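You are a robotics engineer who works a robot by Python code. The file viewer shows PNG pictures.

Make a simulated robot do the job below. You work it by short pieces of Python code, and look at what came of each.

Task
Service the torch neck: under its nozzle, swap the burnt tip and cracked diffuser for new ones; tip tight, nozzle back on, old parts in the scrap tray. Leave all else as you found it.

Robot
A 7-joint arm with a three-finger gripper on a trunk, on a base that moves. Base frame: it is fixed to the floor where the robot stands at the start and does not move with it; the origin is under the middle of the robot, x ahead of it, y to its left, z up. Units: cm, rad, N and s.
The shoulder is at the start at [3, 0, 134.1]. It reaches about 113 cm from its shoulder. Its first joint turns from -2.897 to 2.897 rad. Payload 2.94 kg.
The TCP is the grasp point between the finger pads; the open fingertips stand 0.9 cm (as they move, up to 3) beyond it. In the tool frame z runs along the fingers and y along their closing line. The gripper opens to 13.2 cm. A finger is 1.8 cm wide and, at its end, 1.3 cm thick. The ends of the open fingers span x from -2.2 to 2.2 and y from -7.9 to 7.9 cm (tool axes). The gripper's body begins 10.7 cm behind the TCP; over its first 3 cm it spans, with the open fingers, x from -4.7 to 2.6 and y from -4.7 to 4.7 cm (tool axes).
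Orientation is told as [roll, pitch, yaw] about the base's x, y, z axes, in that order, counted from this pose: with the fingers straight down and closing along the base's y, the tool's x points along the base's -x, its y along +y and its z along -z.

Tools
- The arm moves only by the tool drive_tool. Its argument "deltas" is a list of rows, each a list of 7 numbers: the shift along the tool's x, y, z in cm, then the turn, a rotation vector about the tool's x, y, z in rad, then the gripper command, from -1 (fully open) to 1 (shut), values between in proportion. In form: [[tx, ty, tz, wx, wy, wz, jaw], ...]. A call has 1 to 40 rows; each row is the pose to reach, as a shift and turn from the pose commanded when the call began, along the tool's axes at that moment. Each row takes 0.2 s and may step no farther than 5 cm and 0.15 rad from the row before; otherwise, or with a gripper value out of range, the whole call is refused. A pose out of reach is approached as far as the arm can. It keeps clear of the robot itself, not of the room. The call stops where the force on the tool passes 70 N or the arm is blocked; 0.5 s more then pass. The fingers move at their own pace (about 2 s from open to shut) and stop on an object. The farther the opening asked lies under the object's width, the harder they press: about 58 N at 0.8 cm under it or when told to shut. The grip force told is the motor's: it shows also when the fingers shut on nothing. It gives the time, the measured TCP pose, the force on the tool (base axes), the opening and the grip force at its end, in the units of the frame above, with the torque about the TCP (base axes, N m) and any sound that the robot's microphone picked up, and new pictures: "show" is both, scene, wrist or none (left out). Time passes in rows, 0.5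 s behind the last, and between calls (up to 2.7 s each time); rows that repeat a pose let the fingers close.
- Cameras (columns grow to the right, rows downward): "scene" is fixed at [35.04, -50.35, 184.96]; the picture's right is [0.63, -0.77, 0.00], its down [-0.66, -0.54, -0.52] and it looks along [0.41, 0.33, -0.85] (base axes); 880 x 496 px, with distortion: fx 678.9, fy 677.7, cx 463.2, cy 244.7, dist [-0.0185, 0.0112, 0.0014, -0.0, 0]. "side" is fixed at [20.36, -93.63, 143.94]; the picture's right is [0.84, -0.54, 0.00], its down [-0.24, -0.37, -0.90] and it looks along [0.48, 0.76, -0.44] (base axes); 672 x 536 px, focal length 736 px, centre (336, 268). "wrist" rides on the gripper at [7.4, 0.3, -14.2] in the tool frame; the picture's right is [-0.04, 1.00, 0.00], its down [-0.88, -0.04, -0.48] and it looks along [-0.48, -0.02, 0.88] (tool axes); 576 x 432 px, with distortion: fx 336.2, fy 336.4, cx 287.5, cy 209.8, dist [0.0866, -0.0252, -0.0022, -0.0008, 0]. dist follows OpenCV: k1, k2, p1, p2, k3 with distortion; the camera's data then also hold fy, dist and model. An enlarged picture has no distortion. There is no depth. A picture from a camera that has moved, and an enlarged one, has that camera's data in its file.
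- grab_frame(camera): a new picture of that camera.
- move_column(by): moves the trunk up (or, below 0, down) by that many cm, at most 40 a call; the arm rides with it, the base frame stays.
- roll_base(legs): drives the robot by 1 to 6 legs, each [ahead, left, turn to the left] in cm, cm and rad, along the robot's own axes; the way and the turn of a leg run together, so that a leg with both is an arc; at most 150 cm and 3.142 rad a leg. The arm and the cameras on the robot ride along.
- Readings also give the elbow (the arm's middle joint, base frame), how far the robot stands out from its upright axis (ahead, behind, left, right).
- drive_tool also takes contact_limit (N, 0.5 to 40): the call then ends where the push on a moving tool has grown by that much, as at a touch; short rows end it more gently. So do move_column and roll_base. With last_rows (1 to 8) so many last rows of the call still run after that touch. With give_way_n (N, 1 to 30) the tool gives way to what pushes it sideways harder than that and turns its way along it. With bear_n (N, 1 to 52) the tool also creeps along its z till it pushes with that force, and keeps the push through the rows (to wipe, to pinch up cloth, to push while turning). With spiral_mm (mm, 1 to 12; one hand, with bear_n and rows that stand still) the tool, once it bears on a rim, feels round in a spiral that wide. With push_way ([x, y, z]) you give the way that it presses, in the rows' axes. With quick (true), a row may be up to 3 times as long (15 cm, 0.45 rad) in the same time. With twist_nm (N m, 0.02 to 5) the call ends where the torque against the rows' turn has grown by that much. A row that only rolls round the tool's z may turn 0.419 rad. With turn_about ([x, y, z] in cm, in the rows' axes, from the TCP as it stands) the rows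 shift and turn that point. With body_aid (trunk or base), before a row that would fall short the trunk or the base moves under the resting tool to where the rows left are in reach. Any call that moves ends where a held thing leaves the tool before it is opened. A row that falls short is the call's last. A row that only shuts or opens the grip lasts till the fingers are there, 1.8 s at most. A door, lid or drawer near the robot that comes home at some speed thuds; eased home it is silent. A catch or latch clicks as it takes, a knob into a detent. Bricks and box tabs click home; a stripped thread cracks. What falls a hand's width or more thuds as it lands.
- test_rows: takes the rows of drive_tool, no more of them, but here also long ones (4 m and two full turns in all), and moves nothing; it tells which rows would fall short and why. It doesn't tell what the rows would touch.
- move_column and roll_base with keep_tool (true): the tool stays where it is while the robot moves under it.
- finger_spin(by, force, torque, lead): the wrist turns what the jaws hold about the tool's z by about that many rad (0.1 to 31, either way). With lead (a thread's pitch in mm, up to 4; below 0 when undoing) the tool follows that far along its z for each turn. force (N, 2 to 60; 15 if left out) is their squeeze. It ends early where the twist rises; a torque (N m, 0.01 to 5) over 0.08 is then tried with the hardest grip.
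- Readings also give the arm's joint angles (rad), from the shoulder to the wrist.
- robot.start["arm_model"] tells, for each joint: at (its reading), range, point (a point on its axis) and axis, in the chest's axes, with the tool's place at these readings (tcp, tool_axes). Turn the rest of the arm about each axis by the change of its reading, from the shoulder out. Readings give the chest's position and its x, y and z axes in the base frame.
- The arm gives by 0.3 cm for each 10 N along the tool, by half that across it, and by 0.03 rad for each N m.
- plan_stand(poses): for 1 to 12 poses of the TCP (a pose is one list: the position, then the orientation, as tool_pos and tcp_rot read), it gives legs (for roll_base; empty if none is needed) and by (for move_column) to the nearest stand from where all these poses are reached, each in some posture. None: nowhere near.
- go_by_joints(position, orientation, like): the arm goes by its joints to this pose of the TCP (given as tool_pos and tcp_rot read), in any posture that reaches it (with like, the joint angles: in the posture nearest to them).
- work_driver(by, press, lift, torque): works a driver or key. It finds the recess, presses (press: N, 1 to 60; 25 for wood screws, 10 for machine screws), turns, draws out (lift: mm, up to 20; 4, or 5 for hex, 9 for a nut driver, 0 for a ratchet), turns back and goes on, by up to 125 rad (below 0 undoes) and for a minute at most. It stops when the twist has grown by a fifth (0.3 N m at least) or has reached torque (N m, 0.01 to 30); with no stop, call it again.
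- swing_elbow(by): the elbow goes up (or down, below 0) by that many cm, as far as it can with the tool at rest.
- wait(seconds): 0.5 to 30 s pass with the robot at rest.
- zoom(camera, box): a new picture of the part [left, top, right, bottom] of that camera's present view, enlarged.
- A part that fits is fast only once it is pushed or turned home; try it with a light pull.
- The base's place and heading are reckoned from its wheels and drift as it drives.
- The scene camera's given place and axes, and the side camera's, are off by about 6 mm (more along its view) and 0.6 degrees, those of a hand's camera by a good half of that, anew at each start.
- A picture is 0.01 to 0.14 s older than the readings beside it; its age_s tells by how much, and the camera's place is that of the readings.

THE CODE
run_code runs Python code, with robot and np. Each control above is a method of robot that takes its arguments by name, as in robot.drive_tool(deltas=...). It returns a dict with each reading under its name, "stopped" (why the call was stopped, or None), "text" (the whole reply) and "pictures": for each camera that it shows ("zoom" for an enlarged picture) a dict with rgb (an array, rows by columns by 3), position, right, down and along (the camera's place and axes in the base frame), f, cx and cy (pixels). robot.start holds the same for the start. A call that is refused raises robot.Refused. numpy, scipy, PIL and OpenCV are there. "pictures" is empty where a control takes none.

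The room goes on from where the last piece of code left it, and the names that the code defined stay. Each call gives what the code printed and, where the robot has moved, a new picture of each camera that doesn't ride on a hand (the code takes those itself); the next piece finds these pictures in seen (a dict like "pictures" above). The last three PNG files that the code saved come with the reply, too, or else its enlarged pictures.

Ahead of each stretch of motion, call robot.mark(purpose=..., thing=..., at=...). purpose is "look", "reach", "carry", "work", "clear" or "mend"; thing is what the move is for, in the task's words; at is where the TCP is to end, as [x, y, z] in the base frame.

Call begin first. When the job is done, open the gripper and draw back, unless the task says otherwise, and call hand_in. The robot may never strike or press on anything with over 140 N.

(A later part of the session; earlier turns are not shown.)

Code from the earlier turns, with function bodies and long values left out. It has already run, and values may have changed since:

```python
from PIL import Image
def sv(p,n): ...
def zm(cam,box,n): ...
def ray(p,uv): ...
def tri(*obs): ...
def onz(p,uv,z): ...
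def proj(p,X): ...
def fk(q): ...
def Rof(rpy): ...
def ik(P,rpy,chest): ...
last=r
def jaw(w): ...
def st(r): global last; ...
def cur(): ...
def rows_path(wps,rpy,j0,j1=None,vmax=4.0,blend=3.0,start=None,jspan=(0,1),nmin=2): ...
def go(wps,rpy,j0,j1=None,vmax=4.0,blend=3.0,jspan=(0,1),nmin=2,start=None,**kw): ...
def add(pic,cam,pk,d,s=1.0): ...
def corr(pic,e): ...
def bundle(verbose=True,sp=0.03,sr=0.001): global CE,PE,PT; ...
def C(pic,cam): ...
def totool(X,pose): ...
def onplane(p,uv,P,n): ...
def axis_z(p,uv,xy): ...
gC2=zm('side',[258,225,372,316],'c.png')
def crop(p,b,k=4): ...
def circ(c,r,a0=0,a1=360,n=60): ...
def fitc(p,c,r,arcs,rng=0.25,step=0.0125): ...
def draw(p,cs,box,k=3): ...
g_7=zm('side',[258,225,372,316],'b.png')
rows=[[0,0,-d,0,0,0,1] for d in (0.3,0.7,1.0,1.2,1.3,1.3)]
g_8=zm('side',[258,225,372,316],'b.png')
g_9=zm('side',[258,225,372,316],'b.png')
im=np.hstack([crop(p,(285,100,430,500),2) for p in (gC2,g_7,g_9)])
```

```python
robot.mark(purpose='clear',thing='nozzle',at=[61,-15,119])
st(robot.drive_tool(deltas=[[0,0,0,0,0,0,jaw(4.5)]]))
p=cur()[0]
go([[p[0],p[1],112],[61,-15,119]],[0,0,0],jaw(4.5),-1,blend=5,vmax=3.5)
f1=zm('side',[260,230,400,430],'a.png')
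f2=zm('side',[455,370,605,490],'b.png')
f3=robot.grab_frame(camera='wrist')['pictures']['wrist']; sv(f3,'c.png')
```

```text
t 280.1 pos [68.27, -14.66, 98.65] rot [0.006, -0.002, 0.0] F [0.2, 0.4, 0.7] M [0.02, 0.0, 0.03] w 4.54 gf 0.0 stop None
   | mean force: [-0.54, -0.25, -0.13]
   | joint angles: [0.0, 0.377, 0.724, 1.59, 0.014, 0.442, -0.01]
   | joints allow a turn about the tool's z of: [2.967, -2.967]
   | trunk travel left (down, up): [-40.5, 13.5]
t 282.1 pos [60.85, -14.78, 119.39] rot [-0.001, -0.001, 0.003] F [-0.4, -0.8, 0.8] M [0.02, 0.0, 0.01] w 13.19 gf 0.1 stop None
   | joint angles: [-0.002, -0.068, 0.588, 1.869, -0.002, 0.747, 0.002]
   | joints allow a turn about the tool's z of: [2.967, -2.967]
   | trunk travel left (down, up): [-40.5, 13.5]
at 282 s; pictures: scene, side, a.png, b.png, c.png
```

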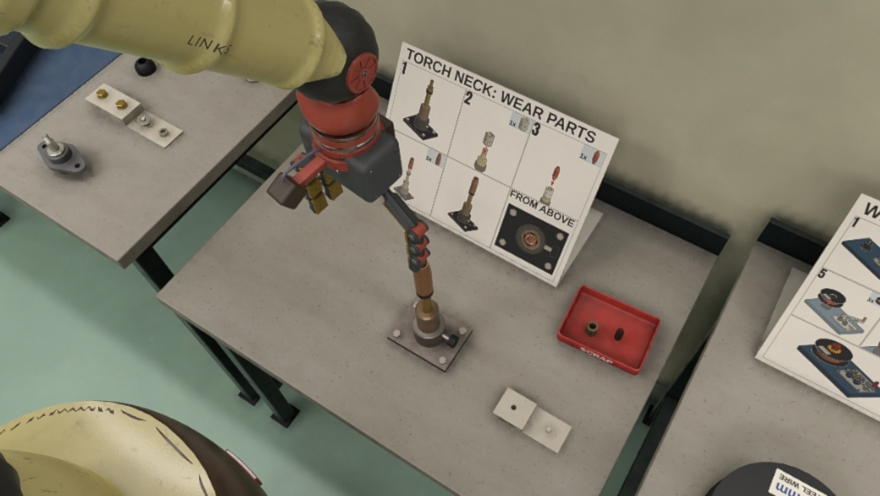

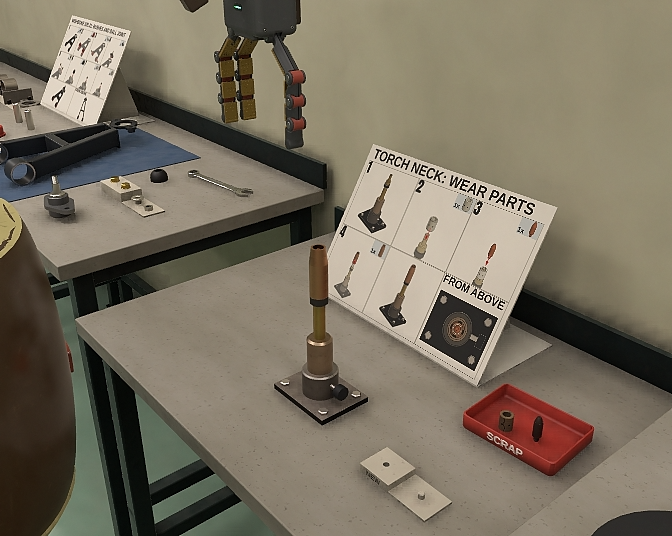

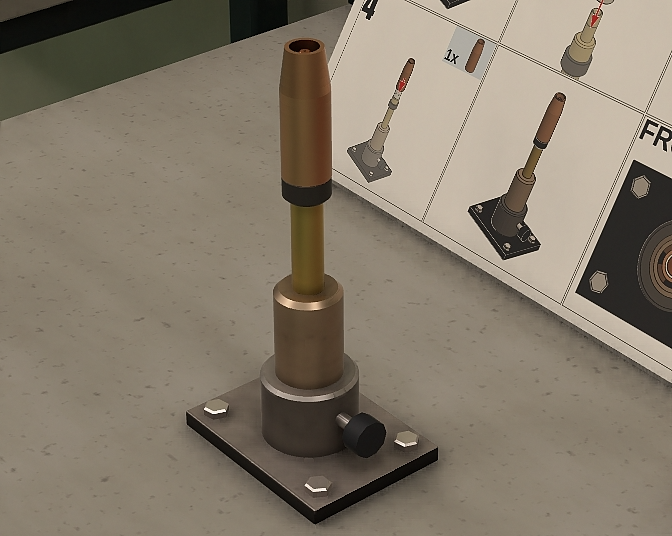

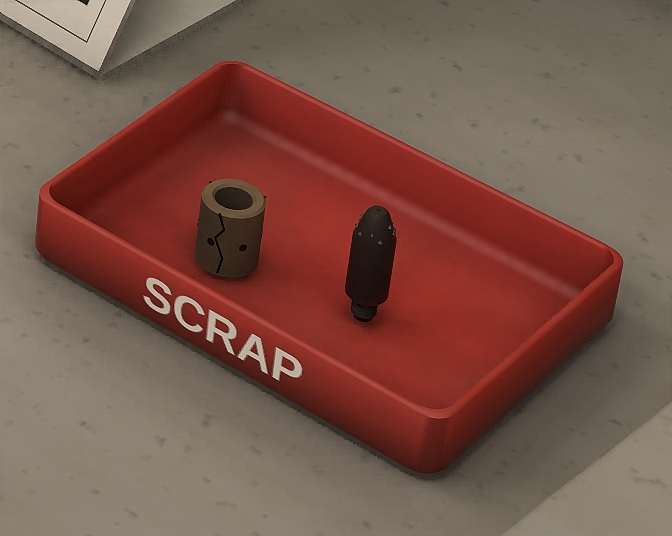

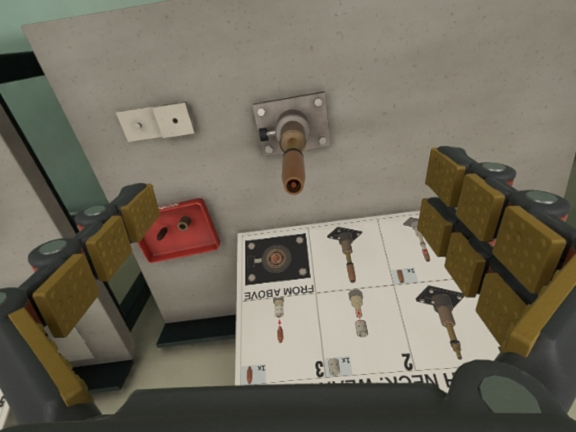

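Request:
hand_in()

```text
Handed in.
```

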